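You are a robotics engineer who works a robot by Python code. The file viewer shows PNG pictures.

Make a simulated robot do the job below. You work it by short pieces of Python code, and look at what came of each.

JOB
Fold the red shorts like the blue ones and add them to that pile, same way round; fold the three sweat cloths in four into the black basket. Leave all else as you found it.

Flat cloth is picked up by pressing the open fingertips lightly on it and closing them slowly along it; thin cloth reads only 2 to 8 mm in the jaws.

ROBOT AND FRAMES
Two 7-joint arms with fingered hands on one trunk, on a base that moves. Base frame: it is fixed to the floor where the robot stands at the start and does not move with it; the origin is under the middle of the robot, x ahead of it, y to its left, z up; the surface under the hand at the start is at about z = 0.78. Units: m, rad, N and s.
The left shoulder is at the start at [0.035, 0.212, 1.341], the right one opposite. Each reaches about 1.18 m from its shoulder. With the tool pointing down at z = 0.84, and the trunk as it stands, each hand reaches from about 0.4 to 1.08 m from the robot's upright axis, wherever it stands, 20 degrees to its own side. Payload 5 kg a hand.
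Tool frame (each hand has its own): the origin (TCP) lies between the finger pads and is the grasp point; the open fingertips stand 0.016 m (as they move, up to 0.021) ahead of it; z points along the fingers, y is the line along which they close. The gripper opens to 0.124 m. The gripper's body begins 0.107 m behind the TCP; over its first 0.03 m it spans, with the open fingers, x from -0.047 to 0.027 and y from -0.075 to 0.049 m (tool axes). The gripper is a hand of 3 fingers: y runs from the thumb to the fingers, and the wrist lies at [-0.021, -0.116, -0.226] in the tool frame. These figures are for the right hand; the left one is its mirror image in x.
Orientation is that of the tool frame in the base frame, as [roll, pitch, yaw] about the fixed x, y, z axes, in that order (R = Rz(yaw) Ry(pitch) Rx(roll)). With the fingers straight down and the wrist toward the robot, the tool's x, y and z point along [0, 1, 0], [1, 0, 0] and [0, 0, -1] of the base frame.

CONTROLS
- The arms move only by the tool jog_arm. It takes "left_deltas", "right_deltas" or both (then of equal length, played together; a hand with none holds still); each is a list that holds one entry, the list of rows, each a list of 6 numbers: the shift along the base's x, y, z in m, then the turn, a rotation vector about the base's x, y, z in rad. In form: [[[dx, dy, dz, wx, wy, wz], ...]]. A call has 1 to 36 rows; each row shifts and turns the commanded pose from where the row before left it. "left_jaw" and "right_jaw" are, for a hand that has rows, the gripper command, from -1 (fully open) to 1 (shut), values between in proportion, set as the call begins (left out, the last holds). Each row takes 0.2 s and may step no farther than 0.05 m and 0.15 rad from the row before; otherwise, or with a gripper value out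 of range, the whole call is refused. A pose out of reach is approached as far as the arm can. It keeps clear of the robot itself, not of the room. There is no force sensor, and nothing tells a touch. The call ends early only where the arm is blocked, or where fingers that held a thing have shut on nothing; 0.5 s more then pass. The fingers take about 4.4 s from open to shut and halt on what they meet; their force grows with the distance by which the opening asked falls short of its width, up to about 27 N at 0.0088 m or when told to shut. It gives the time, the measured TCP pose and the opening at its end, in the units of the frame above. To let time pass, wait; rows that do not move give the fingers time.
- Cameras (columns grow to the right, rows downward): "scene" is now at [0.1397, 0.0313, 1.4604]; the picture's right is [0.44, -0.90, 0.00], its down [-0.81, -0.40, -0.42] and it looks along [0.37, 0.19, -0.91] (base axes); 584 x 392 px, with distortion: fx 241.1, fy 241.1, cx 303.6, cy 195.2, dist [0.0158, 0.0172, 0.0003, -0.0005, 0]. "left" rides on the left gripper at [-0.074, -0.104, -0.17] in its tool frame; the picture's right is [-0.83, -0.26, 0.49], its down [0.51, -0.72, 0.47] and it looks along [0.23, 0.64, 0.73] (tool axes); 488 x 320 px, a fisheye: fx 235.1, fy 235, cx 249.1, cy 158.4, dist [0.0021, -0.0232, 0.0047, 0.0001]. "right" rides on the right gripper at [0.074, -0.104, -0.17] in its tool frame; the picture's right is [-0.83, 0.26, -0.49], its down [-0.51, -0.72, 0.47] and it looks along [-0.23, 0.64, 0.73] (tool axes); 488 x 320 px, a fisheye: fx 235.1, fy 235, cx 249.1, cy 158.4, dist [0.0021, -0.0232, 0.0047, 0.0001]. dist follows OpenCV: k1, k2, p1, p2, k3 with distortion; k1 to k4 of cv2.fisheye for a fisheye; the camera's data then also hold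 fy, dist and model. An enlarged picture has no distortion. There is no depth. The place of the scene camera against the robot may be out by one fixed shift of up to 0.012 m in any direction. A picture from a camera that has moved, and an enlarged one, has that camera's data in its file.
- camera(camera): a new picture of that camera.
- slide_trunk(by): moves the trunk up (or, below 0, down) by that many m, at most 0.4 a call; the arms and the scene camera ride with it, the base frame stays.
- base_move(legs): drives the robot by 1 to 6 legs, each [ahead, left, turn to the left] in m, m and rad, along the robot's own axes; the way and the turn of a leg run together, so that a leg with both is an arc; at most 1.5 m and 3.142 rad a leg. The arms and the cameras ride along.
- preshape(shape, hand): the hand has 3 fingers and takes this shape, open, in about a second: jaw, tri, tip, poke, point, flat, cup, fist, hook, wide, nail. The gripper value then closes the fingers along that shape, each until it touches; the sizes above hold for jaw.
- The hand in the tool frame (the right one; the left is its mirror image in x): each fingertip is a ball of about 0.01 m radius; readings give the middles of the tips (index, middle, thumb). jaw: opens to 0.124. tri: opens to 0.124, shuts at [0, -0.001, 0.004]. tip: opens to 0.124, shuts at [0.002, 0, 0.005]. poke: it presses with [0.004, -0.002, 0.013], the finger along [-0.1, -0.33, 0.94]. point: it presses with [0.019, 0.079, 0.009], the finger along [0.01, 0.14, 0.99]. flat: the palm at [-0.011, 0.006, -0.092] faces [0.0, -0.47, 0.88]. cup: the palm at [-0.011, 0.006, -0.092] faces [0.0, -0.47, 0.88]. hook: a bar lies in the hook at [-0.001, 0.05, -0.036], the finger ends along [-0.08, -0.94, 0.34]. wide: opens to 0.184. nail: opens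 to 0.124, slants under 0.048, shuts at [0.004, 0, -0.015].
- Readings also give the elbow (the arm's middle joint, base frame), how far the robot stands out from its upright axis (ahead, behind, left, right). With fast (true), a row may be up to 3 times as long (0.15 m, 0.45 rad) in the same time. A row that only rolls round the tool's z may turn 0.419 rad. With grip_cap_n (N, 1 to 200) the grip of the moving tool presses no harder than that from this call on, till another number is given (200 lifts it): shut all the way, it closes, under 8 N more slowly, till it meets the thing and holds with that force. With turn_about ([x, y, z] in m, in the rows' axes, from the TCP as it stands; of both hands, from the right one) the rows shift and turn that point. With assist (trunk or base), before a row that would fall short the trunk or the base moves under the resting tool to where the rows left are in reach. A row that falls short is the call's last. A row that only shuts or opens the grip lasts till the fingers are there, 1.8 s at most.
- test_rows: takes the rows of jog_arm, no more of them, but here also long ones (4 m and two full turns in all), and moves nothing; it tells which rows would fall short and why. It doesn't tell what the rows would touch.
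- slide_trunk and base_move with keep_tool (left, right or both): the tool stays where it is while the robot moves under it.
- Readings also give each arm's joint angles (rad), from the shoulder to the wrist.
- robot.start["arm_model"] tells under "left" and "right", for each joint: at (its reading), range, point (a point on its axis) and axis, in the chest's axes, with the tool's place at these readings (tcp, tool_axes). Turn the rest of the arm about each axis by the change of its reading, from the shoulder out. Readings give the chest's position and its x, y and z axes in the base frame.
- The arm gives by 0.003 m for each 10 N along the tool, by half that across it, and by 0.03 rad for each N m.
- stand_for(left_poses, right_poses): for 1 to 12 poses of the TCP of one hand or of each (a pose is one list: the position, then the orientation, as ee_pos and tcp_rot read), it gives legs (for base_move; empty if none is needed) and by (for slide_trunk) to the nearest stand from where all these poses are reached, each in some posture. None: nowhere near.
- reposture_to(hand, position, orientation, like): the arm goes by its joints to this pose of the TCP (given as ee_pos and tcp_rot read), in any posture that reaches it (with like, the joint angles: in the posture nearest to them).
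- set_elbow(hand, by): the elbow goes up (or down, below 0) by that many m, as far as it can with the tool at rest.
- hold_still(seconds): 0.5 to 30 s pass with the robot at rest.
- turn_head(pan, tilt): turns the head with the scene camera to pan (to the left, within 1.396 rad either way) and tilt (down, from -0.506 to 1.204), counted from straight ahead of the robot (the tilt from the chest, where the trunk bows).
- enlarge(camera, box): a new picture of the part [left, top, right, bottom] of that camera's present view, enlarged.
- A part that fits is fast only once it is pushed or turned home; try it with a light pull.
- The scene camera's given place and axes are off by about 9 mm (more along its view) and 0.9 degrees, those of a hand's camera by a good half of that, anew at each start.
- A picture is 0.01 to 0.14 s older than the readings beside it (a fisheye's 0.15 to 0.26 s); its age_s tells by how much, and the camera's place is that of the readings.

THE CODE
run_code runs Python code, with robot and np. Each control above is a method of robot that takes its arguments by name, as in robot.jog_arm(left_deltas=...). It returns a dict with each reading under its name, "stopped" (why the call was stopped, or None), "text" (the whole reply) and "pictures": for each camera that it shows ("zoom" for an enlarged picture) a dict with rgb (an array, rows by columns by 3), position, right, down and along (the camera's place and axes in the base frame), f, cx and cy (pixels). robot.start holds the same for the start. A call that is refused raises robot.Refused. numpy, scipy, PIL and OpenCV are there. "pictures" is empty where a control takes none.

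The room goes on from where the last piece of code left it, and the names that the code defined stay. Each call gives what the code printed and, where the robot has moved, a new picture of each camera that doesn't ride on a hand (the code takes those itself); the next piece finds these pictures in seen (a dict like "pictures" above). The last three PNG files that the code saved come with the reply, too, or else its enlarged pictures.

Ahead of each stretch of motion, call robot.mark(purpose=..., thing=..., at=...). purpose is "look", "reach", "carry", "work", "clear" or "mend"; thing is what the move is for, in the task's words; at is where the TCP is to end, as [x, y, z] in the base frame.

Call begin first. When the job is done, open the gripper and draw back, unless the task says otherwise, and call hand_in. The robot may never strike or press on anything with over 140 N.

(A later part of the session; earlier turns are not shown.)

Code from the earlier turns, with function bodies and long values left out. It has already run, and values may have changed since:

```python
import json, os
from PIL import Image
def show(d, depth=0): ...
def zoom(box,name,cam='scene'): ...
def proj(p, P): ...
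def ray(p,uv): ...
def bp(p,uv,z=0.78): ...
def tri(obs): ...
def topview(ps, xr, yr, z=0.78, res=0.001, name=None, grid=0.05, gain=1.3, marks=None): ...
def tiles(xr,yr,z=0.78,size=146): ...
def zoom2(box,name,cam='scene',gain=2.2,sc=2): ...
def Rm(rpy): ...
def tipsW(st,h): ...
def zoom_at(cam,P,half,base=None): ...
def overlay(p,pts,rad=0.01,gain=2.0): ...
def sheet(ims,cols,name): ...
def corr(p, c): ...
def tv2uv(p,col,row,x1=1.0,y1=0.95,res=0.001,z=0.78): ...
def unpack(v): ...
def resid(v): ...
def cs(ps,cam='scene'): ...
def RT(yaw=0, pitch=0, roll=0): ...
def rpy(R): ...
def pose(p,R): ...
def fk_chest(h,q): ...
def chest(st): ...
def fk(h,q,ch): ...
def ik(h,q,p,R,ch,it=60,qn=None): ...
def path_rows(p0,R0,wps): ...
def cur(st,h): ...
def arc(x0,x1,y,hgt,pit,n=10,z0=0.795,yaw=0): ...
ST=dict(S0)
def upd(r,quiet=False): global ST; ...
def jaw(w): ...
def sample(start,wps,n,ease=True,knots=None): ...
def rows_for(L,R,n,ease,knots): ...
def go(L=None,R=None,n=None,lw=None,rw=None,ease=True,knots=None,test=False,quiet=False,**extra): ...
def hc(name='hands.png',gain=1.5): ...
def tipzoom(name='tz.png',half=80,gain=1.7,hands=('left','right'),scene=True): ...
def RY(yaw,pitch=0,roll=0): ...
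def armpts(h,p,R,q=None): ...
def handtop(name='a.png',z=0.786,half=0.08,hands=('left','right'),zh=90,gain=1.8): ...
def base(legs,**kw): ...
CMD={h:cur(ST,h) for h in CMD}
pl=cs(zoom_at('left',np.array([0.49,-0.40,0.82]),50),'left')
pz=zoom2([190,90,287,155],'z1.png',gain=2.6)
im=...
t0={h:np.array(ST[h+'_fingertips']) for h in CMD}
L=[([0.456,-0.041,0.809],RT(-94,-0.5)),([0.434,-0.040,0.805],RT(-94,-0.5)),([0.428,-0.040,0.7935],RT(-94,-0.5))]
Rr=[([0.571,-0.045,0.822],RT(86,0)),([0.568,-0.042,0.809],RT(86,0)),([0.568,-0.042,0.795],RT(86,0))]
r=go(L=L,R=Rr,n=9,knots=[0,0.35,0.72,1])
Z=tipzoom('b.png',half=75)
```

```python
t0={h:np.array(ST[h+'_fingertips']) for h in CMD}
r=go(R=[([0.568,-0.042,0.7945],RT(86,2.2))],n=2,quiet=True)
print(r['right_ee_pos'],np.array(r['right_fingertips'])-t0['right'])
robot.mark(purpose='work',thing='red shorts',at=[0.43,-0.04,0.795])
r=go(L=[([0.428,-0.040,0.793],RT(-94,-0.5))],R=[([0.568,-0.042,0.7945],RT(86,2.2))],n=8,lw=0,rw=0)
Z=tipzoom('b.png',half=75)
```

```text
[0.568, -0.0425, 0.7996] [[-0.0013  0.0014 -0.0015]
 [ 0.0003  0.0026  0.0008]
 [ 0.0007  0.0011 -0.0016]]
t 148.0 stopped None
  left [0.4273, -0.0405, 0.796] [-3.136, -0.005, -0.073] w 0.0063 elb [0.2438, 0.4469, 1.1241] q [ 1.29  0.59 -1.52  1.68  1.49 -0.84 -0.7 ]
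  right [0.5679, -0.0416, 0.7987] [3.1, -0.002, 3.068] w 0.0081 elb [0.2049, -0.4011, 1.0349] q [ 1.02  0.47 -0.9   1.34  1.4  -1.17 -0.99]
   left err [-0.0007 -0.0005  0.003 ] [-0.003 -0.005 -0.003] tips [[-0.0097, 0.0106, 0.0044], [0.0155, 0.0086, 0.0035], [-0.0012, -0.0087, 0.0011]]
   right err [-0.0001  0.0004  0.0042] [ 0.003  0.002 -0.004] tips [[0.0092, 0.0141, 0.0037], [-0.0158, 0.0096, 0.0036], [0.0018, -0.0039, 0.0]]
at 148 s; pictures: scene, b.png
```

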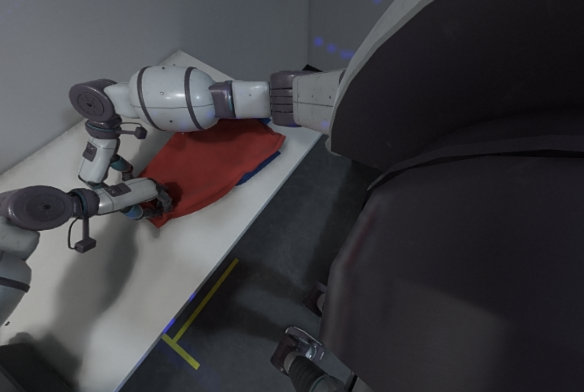

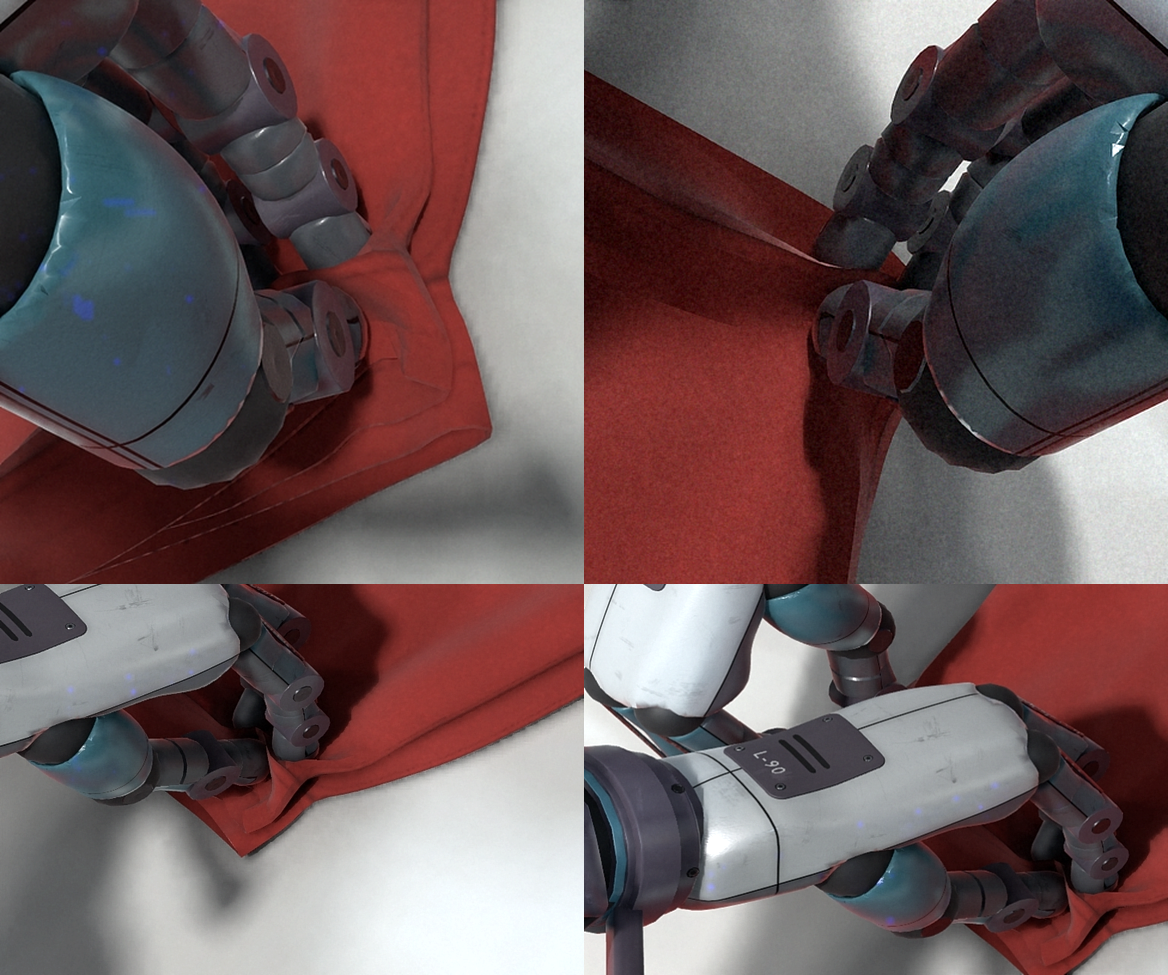

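```python
robot.mark(purpose='mend',thing='red shorts',at=[0.428,-0.034,0.80])
r=go(L=[([0.428,-0.049,0.804],RT(-94,-3))],n=2,quiet=True)
r=go(L=[([0.428,-0.036,0.811],RT(-94,-6))],n=7,lw=0.044,ease=False)
handtop('a.png',z=0.783,hands=('left',),half=0.06,zh=75)
Z=tipzoom('b.png',half=75,hands=('left',))
```

```text
t 151.2 stopped None
  left [0.4268, -0.0359, 0.8112] [-3.033, 0.0, -0.065] w 0.0441 elb [0.2589, 0.4399, 1.141] q [ 1.35  0.57 -1.55  1.71  1.41 -0.92 -0.58]
  right [0.5682, -0.0416, 0.7987] [3.1, -0.002, 3.068] w 0.0078 elb [0.2049, -0.4011, 1.0349] q [ 1.02  0.47 -0.9   1.34  1.4  -1.17 -0.99]
   left err [-0.0012  0.0001  0.0002] [ 0.004 -0.     0.005] tips [[-0.0079, 0.0325, 0.0057], [0.0157, 0.0309, 0.0049], [-0.0008, -0.0328, 0.0034]]
at 151 s; pictures: scene, a.png, b.png
```

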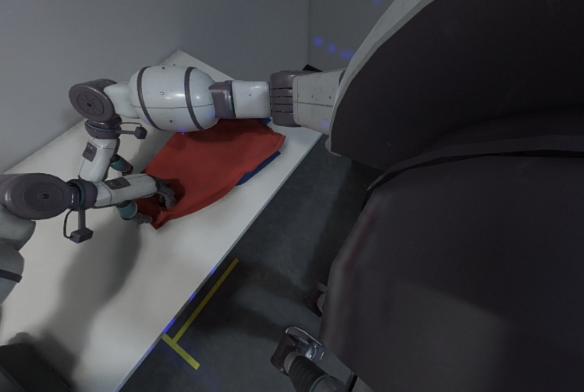

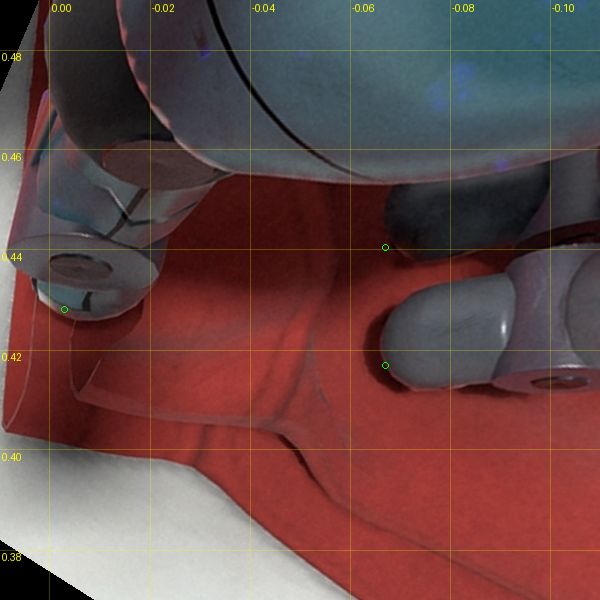

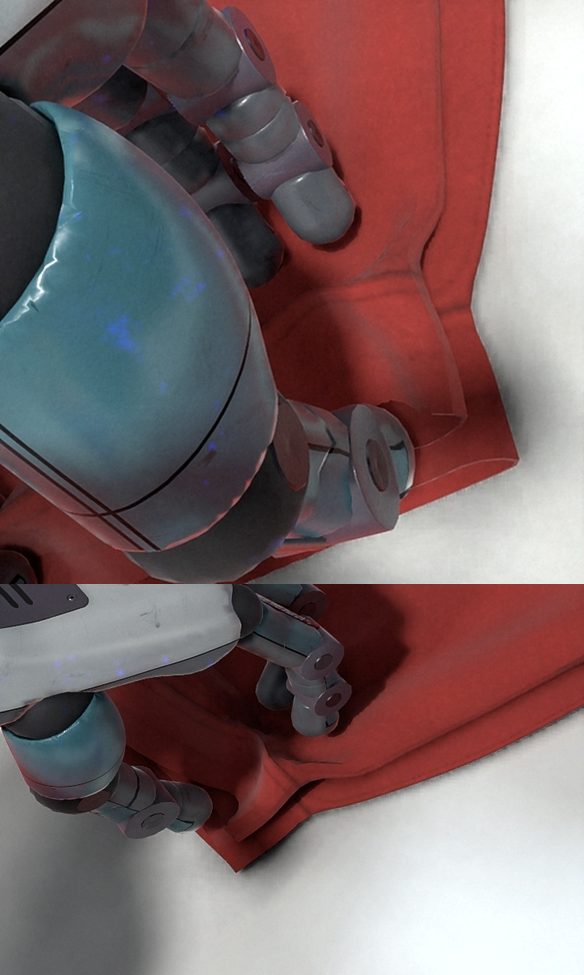

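```python
r=go(L=[([0.424,-0.0345,0.806],RT(-94,1.5))],n=2,lw=0.05,quiet=True)
t0={h:np.array(ST[h+'_fingertips']) for h in CMD}
r=go(L=[([0.424,-0.0345,0.7915],RT(-94,1.5))],n=3)
print(np.array(r['left_fingertips'])-t0['left'])
Z=tipzoom('a.png',half=75,hands=('left',))
r=go(L=[([0.424,-0.040,0.7915],RT(-94,4.5))],n=11,lw=0,ease=False)
Z=tipzoom('b.png',half=75,hands=('left',))
sheet([Image.open('a.png'),Image.open('b.png')],2,'a.png'); os.remove('b.png')
```

```text
t 153.0 stopped None
  left [0.4228, -0.0342, 0.7947] [3.119, -0.002, -0.074] w 0.0492 elb [0.234, 0.4562, 1.119] q [ 1.26  0.61 -1.5   1.69  1.51 -0.83 -0.74]
  right [0.568, -0.0416, 0.7987] [3.1, -0.002, 3.068] w 0.0078 elb [0.2051, -0.4009, 1.036] q [ 1.02  0.47 -0.9   1.34  1.4  -1.17 -0.99]
   left err [-0.0012  0.0003  0.0032] [ 0.003 -0.002 -0.004] tips [[-0.0075, 0.0355, 0.0052], [0.0152, 0.0339, 0.0046], [-0.0002, -0.0357, 0.0036]]
[[0. 0. 0.]
 [0. 0. 0.]
 [0. 0. 0.]]
t 155.7 stopped None
  left [0.4228, -0.0413, 0.7956] [3.063, 0.0, -0.07] w 0.0009 elb [0.2291, 0.4581, 1.114] q [ 1.24  0.61 -1.48  1.68  1.56 -0.79 -0.8 ]
  right [0.5679, -0.0414, 0.7988] [3.1, -0.002, 3.068] w 0.0075 elb [0.2051, -0.4009, 1.036] q [ 1.02  0.46 -0.9   1.33  1.4  -1.17 -1.  ]
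   left err [-0.0012 -0.0013  0.0041] [-0.  0. -0.] tips [[-0.0028, 0.0091, 0.0043], [0.0144, 0.0093, 0.0045], [0.0028, -0.0142, 0.0032]]
at 156 s; pictures: scene, a.png
```

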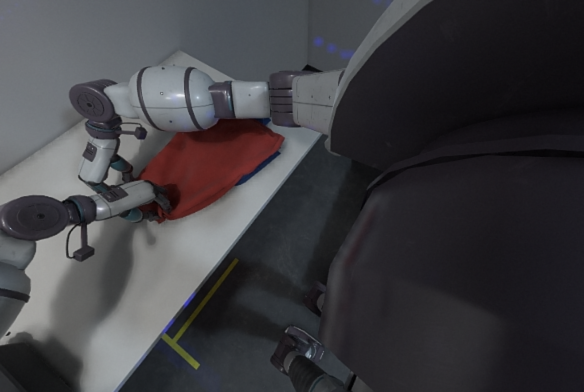

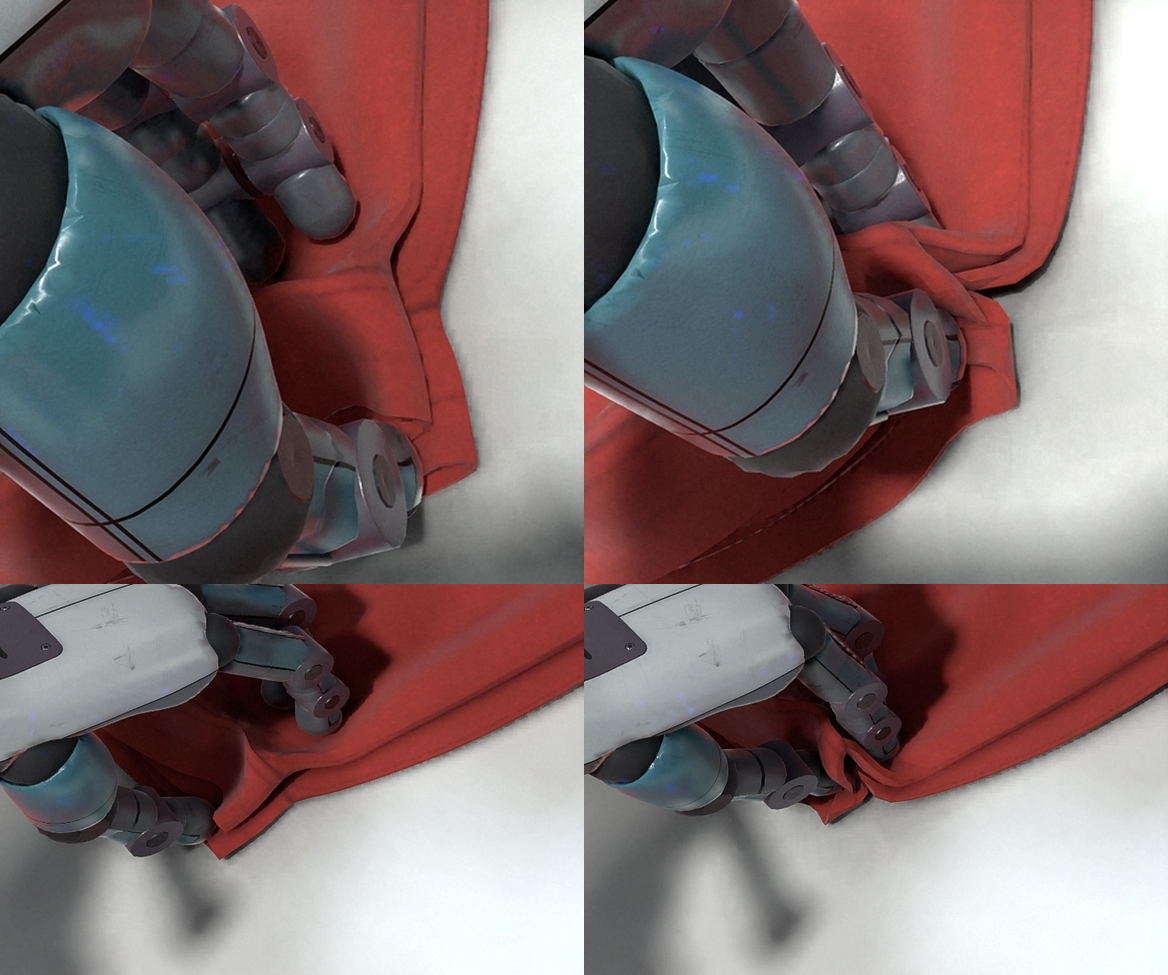

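```python
robot.mark(purpose='work',thing='red shorts',at=[0.415,-0.13,0.985])
L=[([0.425,-0.026,0.822],RT(-94,3)),([0.424,-0.036,0.868],RT(-94,0)),([0.421,-0.066,0.922],RT(-94,0)),([0.416,-0.132,0.985],RT(-94,0))]
Rr=[([0.569,-0.026,0.825],RT(86,0)),([0.568,-0.035,0.874],RT(86,0)),([0.565,-0.068,0.93],RT(86,0)),([0.560,-0.138,0.996],RT(86,0))]
r=go(L=L,R=Rr,n=13,knots=[0,0.2,0.42,0.66,1])
Z=tipzoom('b.png',half=130)
```

```text
t 159.6 stopped None
  left [0.415, -0.132, 0.9848] [-3.138, 0.0, -0.064] w 0.0 elb [0.3028, 0.4021, 1.2] q [ 1.5   0.48 -1.44  1.83  1.49 -1.01 -0.37]
  right [0.5599, -0.1386, 0.9965] [3.135, 0.002, 3.068] w 0.0045 elb [0.2089, -0.4861, 1.115] q [ 1.16  0.66 -0.79  1.58  1.52 -1.41 -0.83]
   left err [-0.001   0.     -0.0002] [ 0.004 -0.     0.006] tips [[-0.0089, 0.008, 0.0052], [0.015, 0.0086, 0.0048], [-0.0003, -0.015, 0.0037]]
   right err [-0.0001 -0.0006  0.0005] [ 0.006 -0.002 -0.004] tips [[0.0098, 0.0125, 0.0049], [-0.0163, 0.0083, 0.0022], [0.0018, -0.0062, 0.0008]]
at 161 s; pictures: scene, b.png
```

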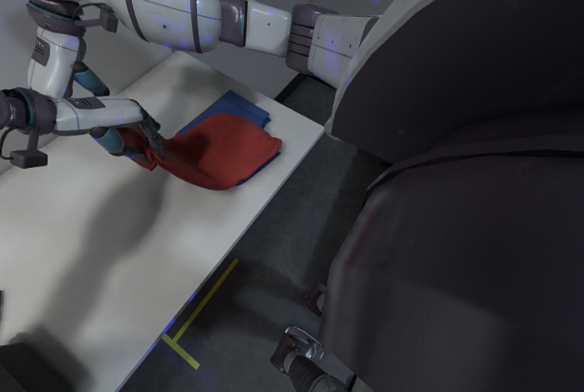

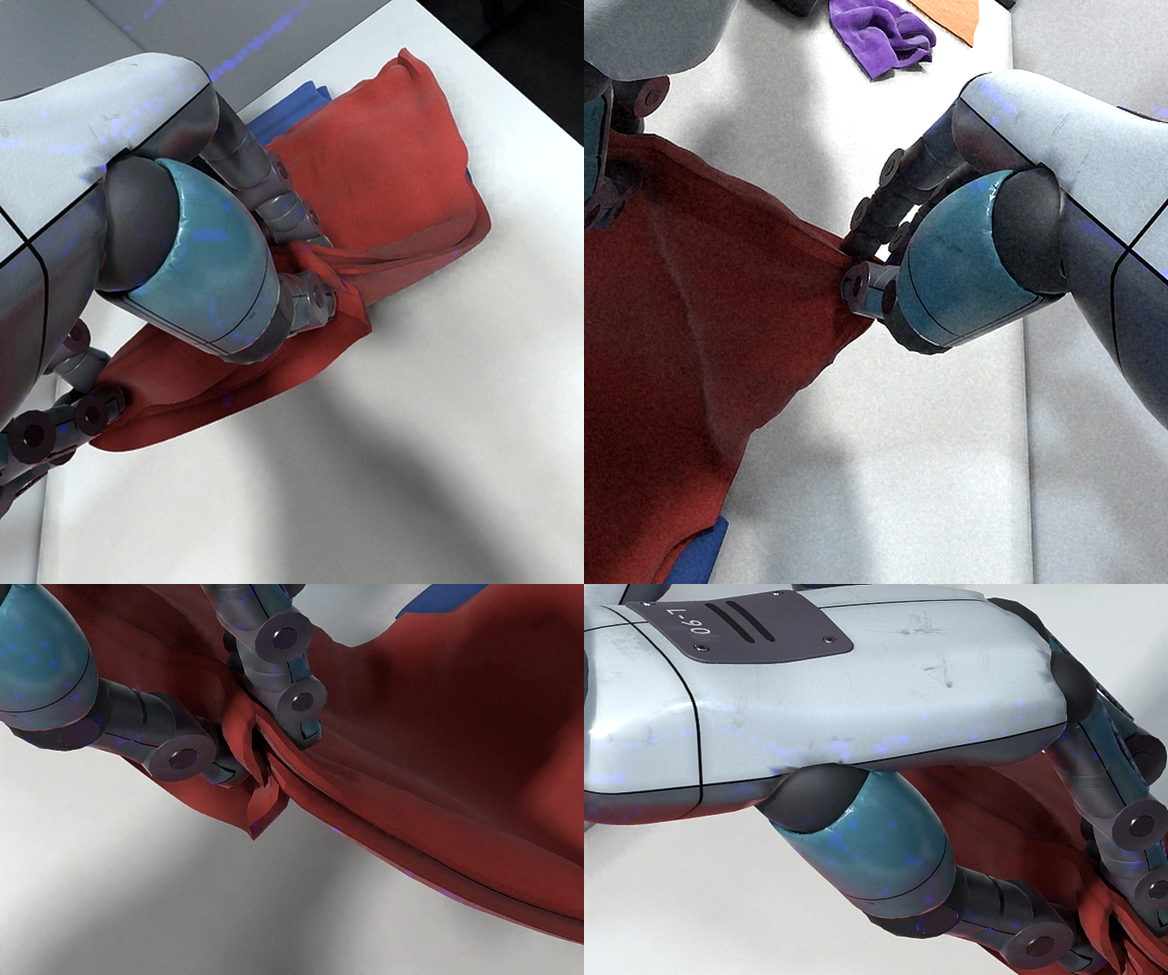

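```python
T=tiles((0.2,0.7),(-0.56,-0.1),size=146)
topview(cs(T),(0.2,0.7),(-0.6,-0.05),z=0.808,res=0.0006,name='top.png',gain=1.8);
```

```text
at 166 s; pictures: top.png
```

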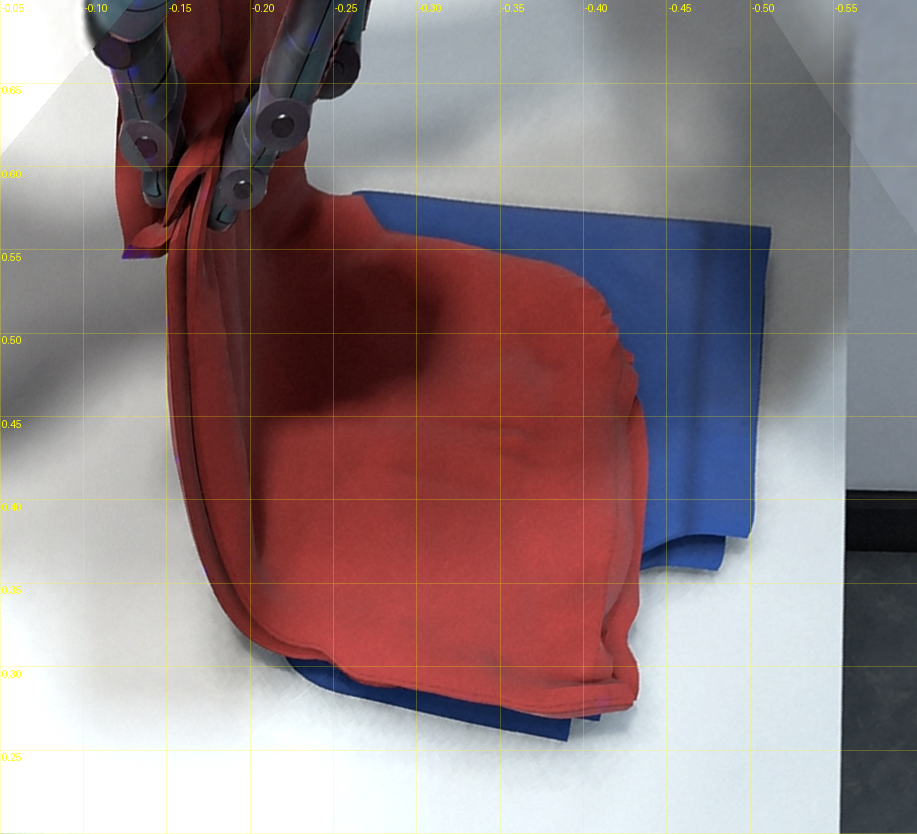

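```python
robot.mark(purpose='work',thing='red shorts',at=[0.394,-0.425,0.842])
L=[([0.409,-0.222,1.008],RT(-94,0)),([0.403,-0.298,0.965],RT(-94,1)),([0.398,-0.368,0.898],RT(-94,3)),([0.395,-0.412,0.855],RT(-94,5)),([0.394,-0.424,0.842],RT(-94,6))]
Rr=[([0.552,-0.232,1.02],RT(86,0)),([0.546,-0.312,0.972],RT(86,-1)),([0.540,-0.387,0.902],RT(86,-3)),([0.537,-0.433,0.857],RT(86,-5)),([0.536,-0.445,0.843],RT(86,-6))]
r=go(L=L,R=Rr,n=19,knots=[0,0.25,0.5,0.76,0.94,1])
Z=tipzoom('b.png',half=110)
T=tiles((0.2,0.7),(-0.56,-0.1),size=146)
topview(cs(T),(0.2,0.7),(-0.6,-0.05),z=0.812,res=0.0006,name='top.png',gain=1.8);
```

```text
t 170.3 stopped None
  left [0.3936, -0.4232, 0.8425] [3.043, 0.0, -0.073] w 0.0 elb [0.3021, 0.134, 1.114] q [ 1.34 -0.09 -1.55  1.25  1.35 -0.77 -0.41]
  right [0.5355, -0.4449, 0.8439] [-3.04, 0.004, 3.069] w 0.0045 elb [0.109, -0.5729, 1.1182] q [ 0.96  0.91 -0.71  1.27  1.6  -1.41 -1.4 ]
   left err [-0.0004  0.0008  0.0005] [ 0.006 -0.    -0.003] tips [[-0.0077, 0.0089, 0.0059], [0.015, 0.0086, 0.0048], [-0.0003, -0.015, 0.0037]]
   right err [-0.0005  0.0001  0.0009] [ 0.003 -0.004 -0.003] tips [[0.0098, 0.0125, 0.0049], [-0.0163, 0.0083, 0.0022], [0.0018, -0.0062, 0.0008]]
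at 173 s; pictures: scene, b.png, top.png
```

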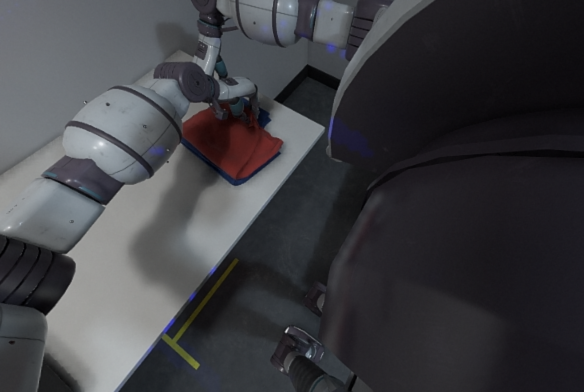

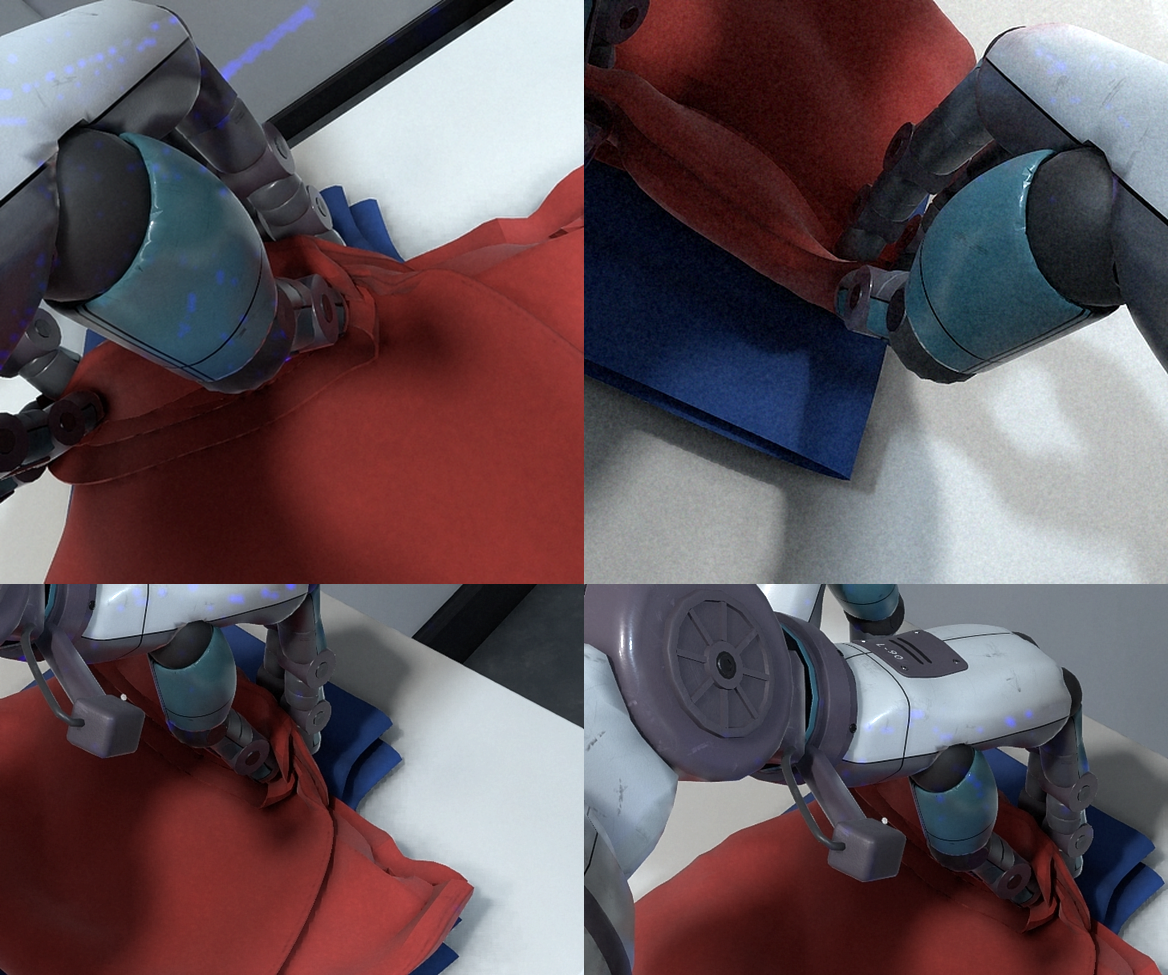

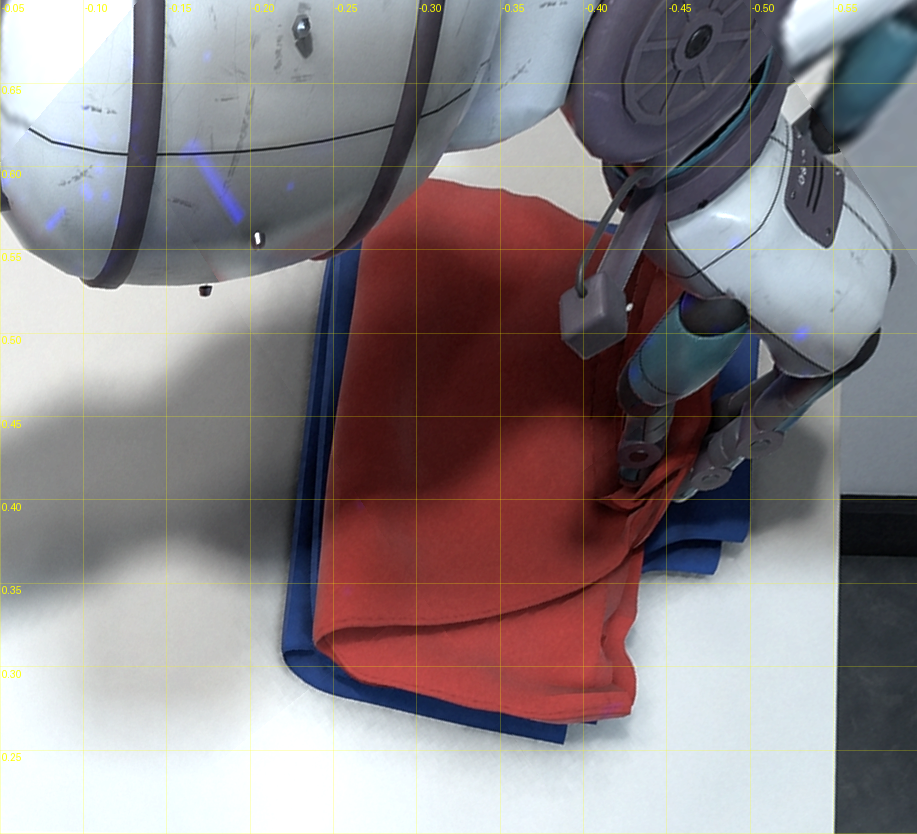

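```python
robot.mark(purpose='work',thing='red shorts',at=[0.392,-0.452,0.838])
r=go(L=[([0.392,-0.452,0.838],RT(-94,6))],R=[([0.534,-0.473,0.839],RT(86,-6))],n=11,lw=0.065,rw=0.065,ease=False)
Z=tipzoom('b.png',half=110)
T=tiles((0.2,0.7),(-0.56,-0.1),size=146)
topview(cs(T),(0.2,0.7),(-0.6,-0.05),z=0.815,res=0.0006,name='top.png',gain=1.8);
```

```text
t 176.2 stopped None
  left [0.3913, -0.4508, 0.8378] [3.045, 0.0, -0.073] w 0.0651 elb [0.2932, 0.1041, 1.1131] q [ 1.32 -0.15 -1.55  1.17  1.35 -0.77 -0.44]
  right [0.5339, -0.4726, 0.8392] [-3.039, 0.005, 3.069] w 0.0654 elb [0.1079, -0.5779, 1.1251] q [ 0.97  0.92 -0.72  1.22  1.63 -1.42 -1.46]
   left err [-0.0007  0.0012 -0.0002] [ 0.008 -0.001 -0.003] tips [[-0.0081, 0.0428, 0.0055], [0.0159, 0.0422, 0.0047], [-0.0001, -0.043, 0.0046]]
   right err [-0.0001  0.0004  0.0002] [ 0.002 -0.005 -0.003] tips [[0.0091, 0.0421, 0.0043], [-0.0166, 0.0429, 0.0048], [-0.0001, -0.0441, 0.0027]]
at 178 s; pictures: scene, b.png, top.png
```

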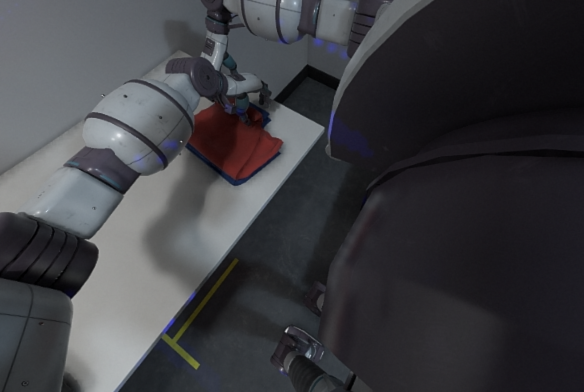

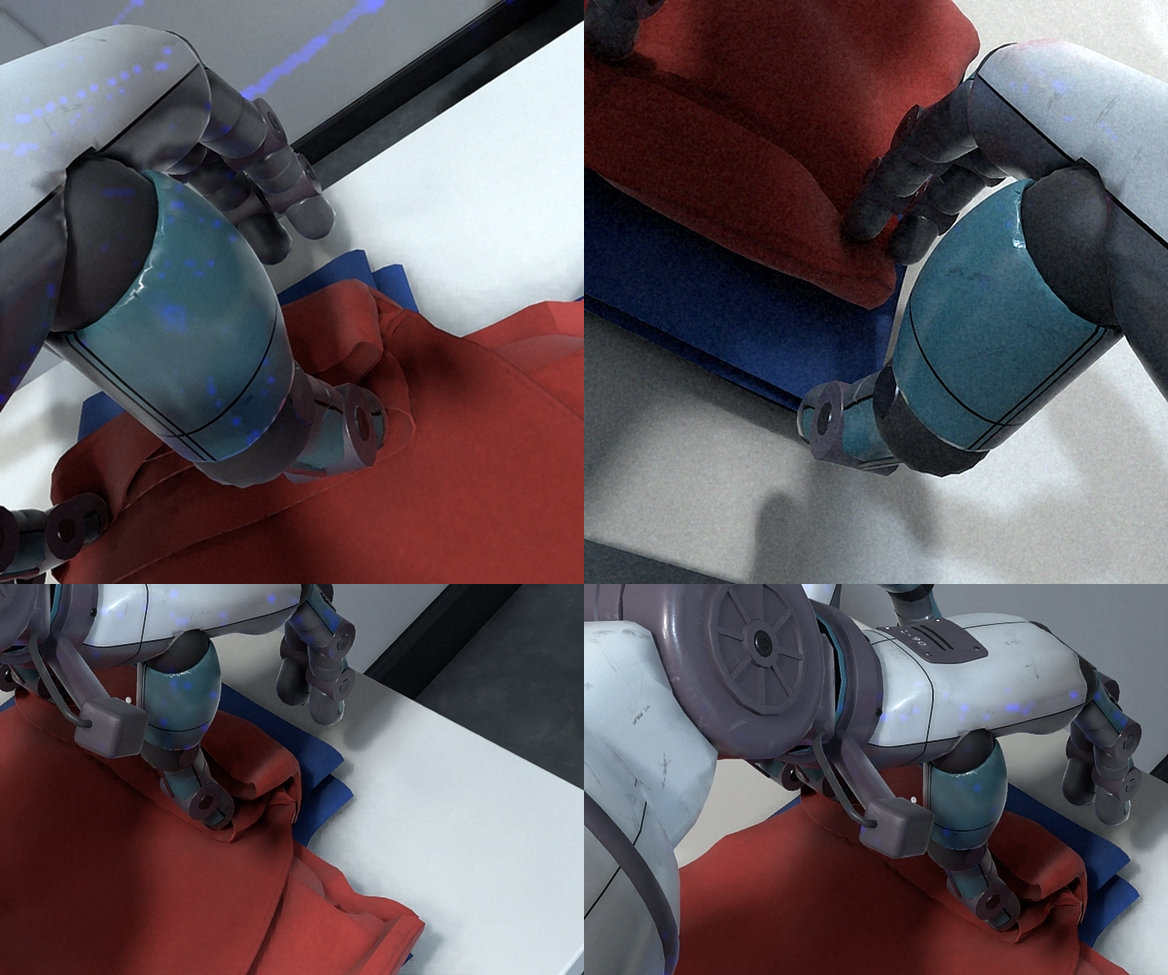

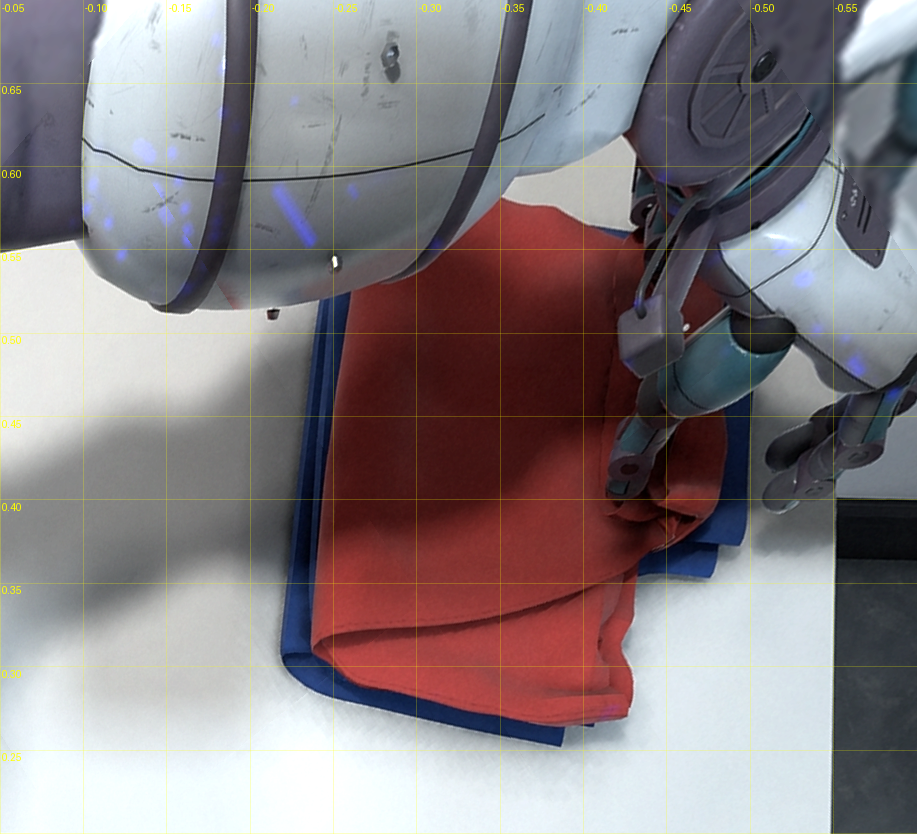

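```python
pl=cs(zoom_at('left',np.array([0.46,-0.42,0.82]),100),'left'); pr=cs(zoom_at('right',np.array([0.47,-0.43,0.82]),100),'right')
mk=np.r_[tipsW(ST,'left'),tipsW(ST,'right')]
topview(pl,(0.34,0.60),(-0.54,-0.34),z=0.82,res=0.0003,name='a.png',grid=0.02,gain=2.6,marks=mk)
topview(pr,(0.34,0.60),(-0.54,-0.34),z=0.82,res=0.0003,name='b.png',grid=0.02,gain=3.5,marks=mk)
sheet([Image.open('a.png'),Image.open('b.png')],2,'a.png'); os.remove('b.png')
print(mk,pl['position'],pr['position'])
sheet([Image.fromarray(np.clip(p['rgb']*g,0,255).astype(np.uint8)).resize((800,800),Image.LANCZOS) for p,g in[(pl,2.6),(pr,3.5)]],2,'c.png')
```

```text
[[ 0.3801 -0.4932  0.8365]
 [ 0.4041 -0.4943  0.8372]
 [ 0.3943 -0.4085  0.8291]
 [ 0.5279 -0.4306  0.8306]
 [ 0.5536 -0.4317  0.8301]
 [ 0.5308 -0.5166  0.841 ]] [ 0.3281 -0.3312  0.9952] [ 0.4508 -0.5506  1.0185]
at 178 s; pictures: a.png, c.png
```

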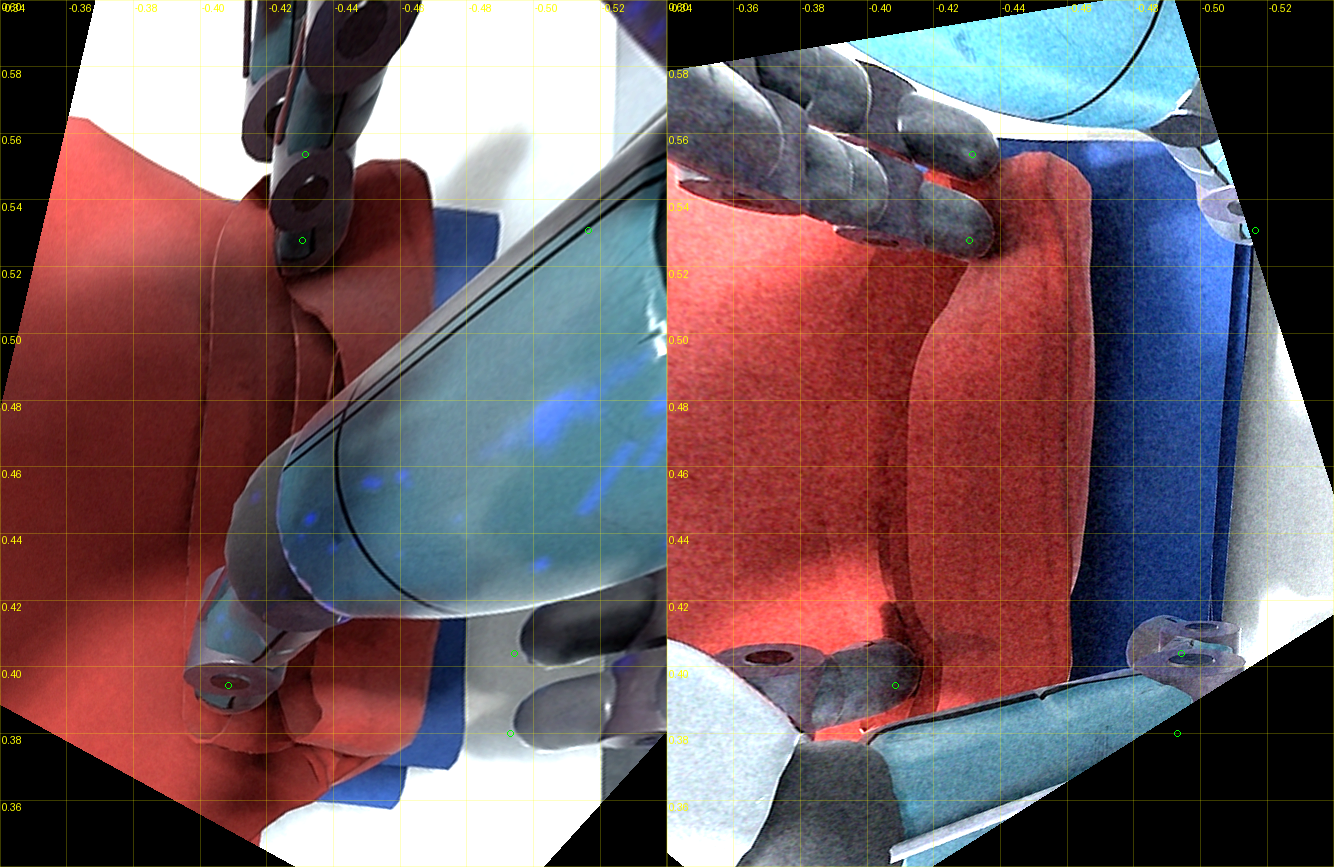

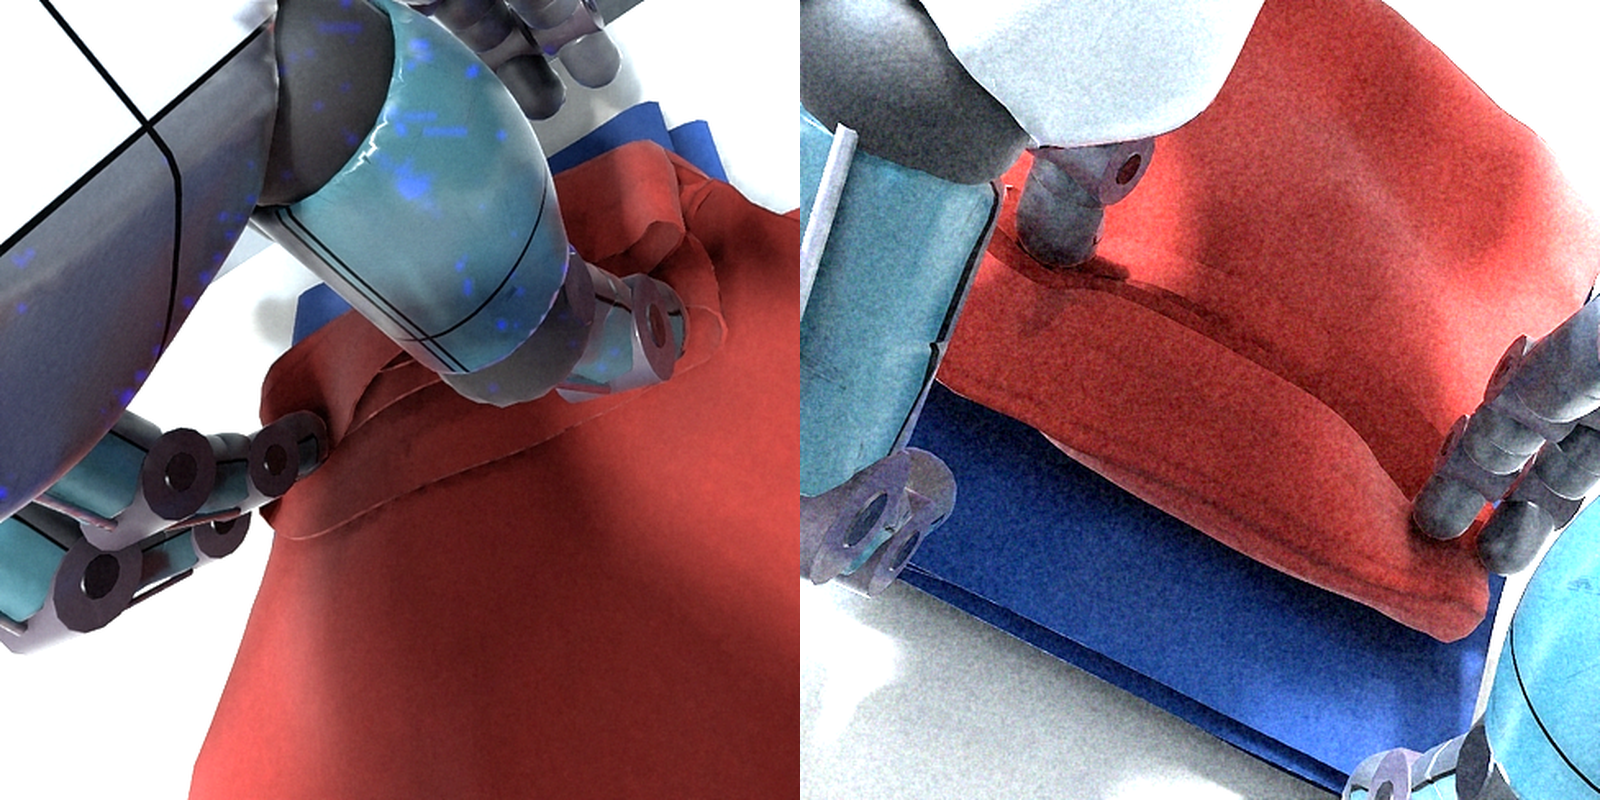

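```python
robot.mark(purpose='work',thing='red shorts',at=[0.462,-0.447,0.838])
L=[([0.394,-0.445,0.858],RT(-93,6)),([0.425,-0.35,0.87],RT(-82,8)),([0.452,-0.295,0.85],RT(-72,10)),([0.455,-0.29,0.8275],RT(-70,10))]
Rr=[([0.533,-0.470,0.86],RT(86,-8)),([0.515,-0.462,0.872],RT(86,-10)),([0.468,-0.447,0.862],RT(86,-12)),([0.462,-0.446,0.8385],RT(86,-12))]
r=go(L=L,R=Rr,n=14,knots=[0,0.15,0.5,0.82,1],lw=0.012)
Z=tipzoom('b.png',half=110)
```

```text
t 181.0 stopped None
  left [0.4538, -0.2895, 0.8287] [2.969, 0.003, 0.348] w 0.0126 elb [0.2848, 0.279, 1.081] q [ 1.26  0.22 -1.49  1.54  0.9  -0.69  0.15]
  right [0.4616, -0.445, 0.8399] [-2.934, -0.002, 3.068] w 0.0645 elb [0.0519, -0.616, 1.1411] q [ 0.86  1.05 -0.74  1.54  1.57 -1.33 -1.26]
   left err [-0.0012  0.0005  0.0012] [ 0.001  0.003 -0.001] tips [[-0.0079, 0.0153, 0.0051], [0.0152, 0.0161, 0.0053], [0.0003, -0.0158, 0.0031]]
   right err [-0.0004  0.001   0.0014] [ 0.002  0.002 -0.004] tips [[0.0091, 0.0421, 0.0043], [-0.0164, 0.0418, 0.0053], [-0.0001, -0.0441, 0.0027]]
at 181 s; pictures: scene, b.png
```

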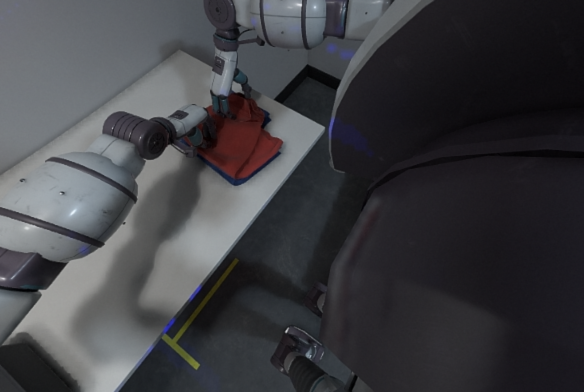

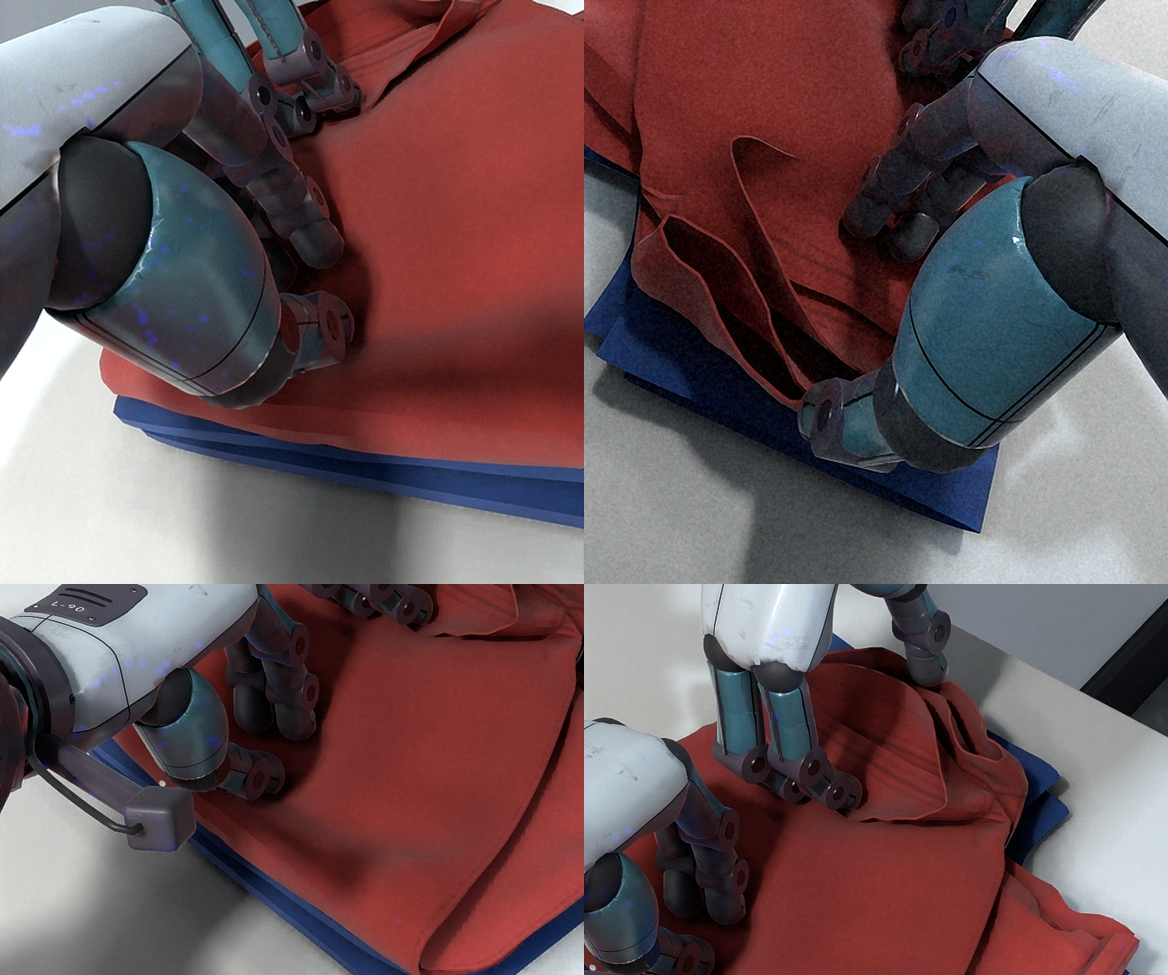

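```python
robot.mark(purpose='work',thing='red shorts',at=[0.455,-0.545,0.84])
r=go(L=[([0.455,-0.29,0.8262],RT(-70,10)),([0.455,-0.29,0.8262],RT(-70,10))],R=[([0.460,-0.475,0.8392],RT(86,-12)),([0.455,-0.545,0.8392],RT(86,-12))],n=13,knots=[0,0.3,1])
Z=tipzoom('b.png',half=120)
T=tiles((0.2,0.7),(-0.56,-0.1),size=146)
topview(cs(T),(0.2,0.7),(-0.6,-0.05),z=0.815,res=0.0006,name='top.png',gain=1.8);
```

```text
t 184.1 stopped None
  left [0.4539, -0.2894, 0.8267] [2.969, 0.003, 0.348] w 0.0123 elb [0.284, 0.2791, 1.0799] q [ 1.25  0.22 -1.5   1.54  0.89 -0.69  0.15]
  right [0.4551, -0.5435, 0.8395] [-2.934, -0.003, 3.068] w 0.0666 elb [0.0358, -0.6301, 1.158] q [ 0.83  1.11 -0.69  1.39  1.64 -1.37 -1.46]
   left err [-0.0011  0.0006  0.0005] [ 0.001  0.003 -0.001] tips [[-0.0079, 0.0153, 0.0051], [0.0152, 0.0161, 0.0053], [-0.0003, -0.0167, 0.0042]]
   right err [0.0001 0.0015 0.0003] [ 0.002  0.003 -0.004] tips [[0.0093, 0.0451, 0.0054], [-0.0161, 0.0429, 0.0038], [-0.0001, -0.0441, 0.0027]]
at 186 s; pictures: scene, b.png, top.png
```

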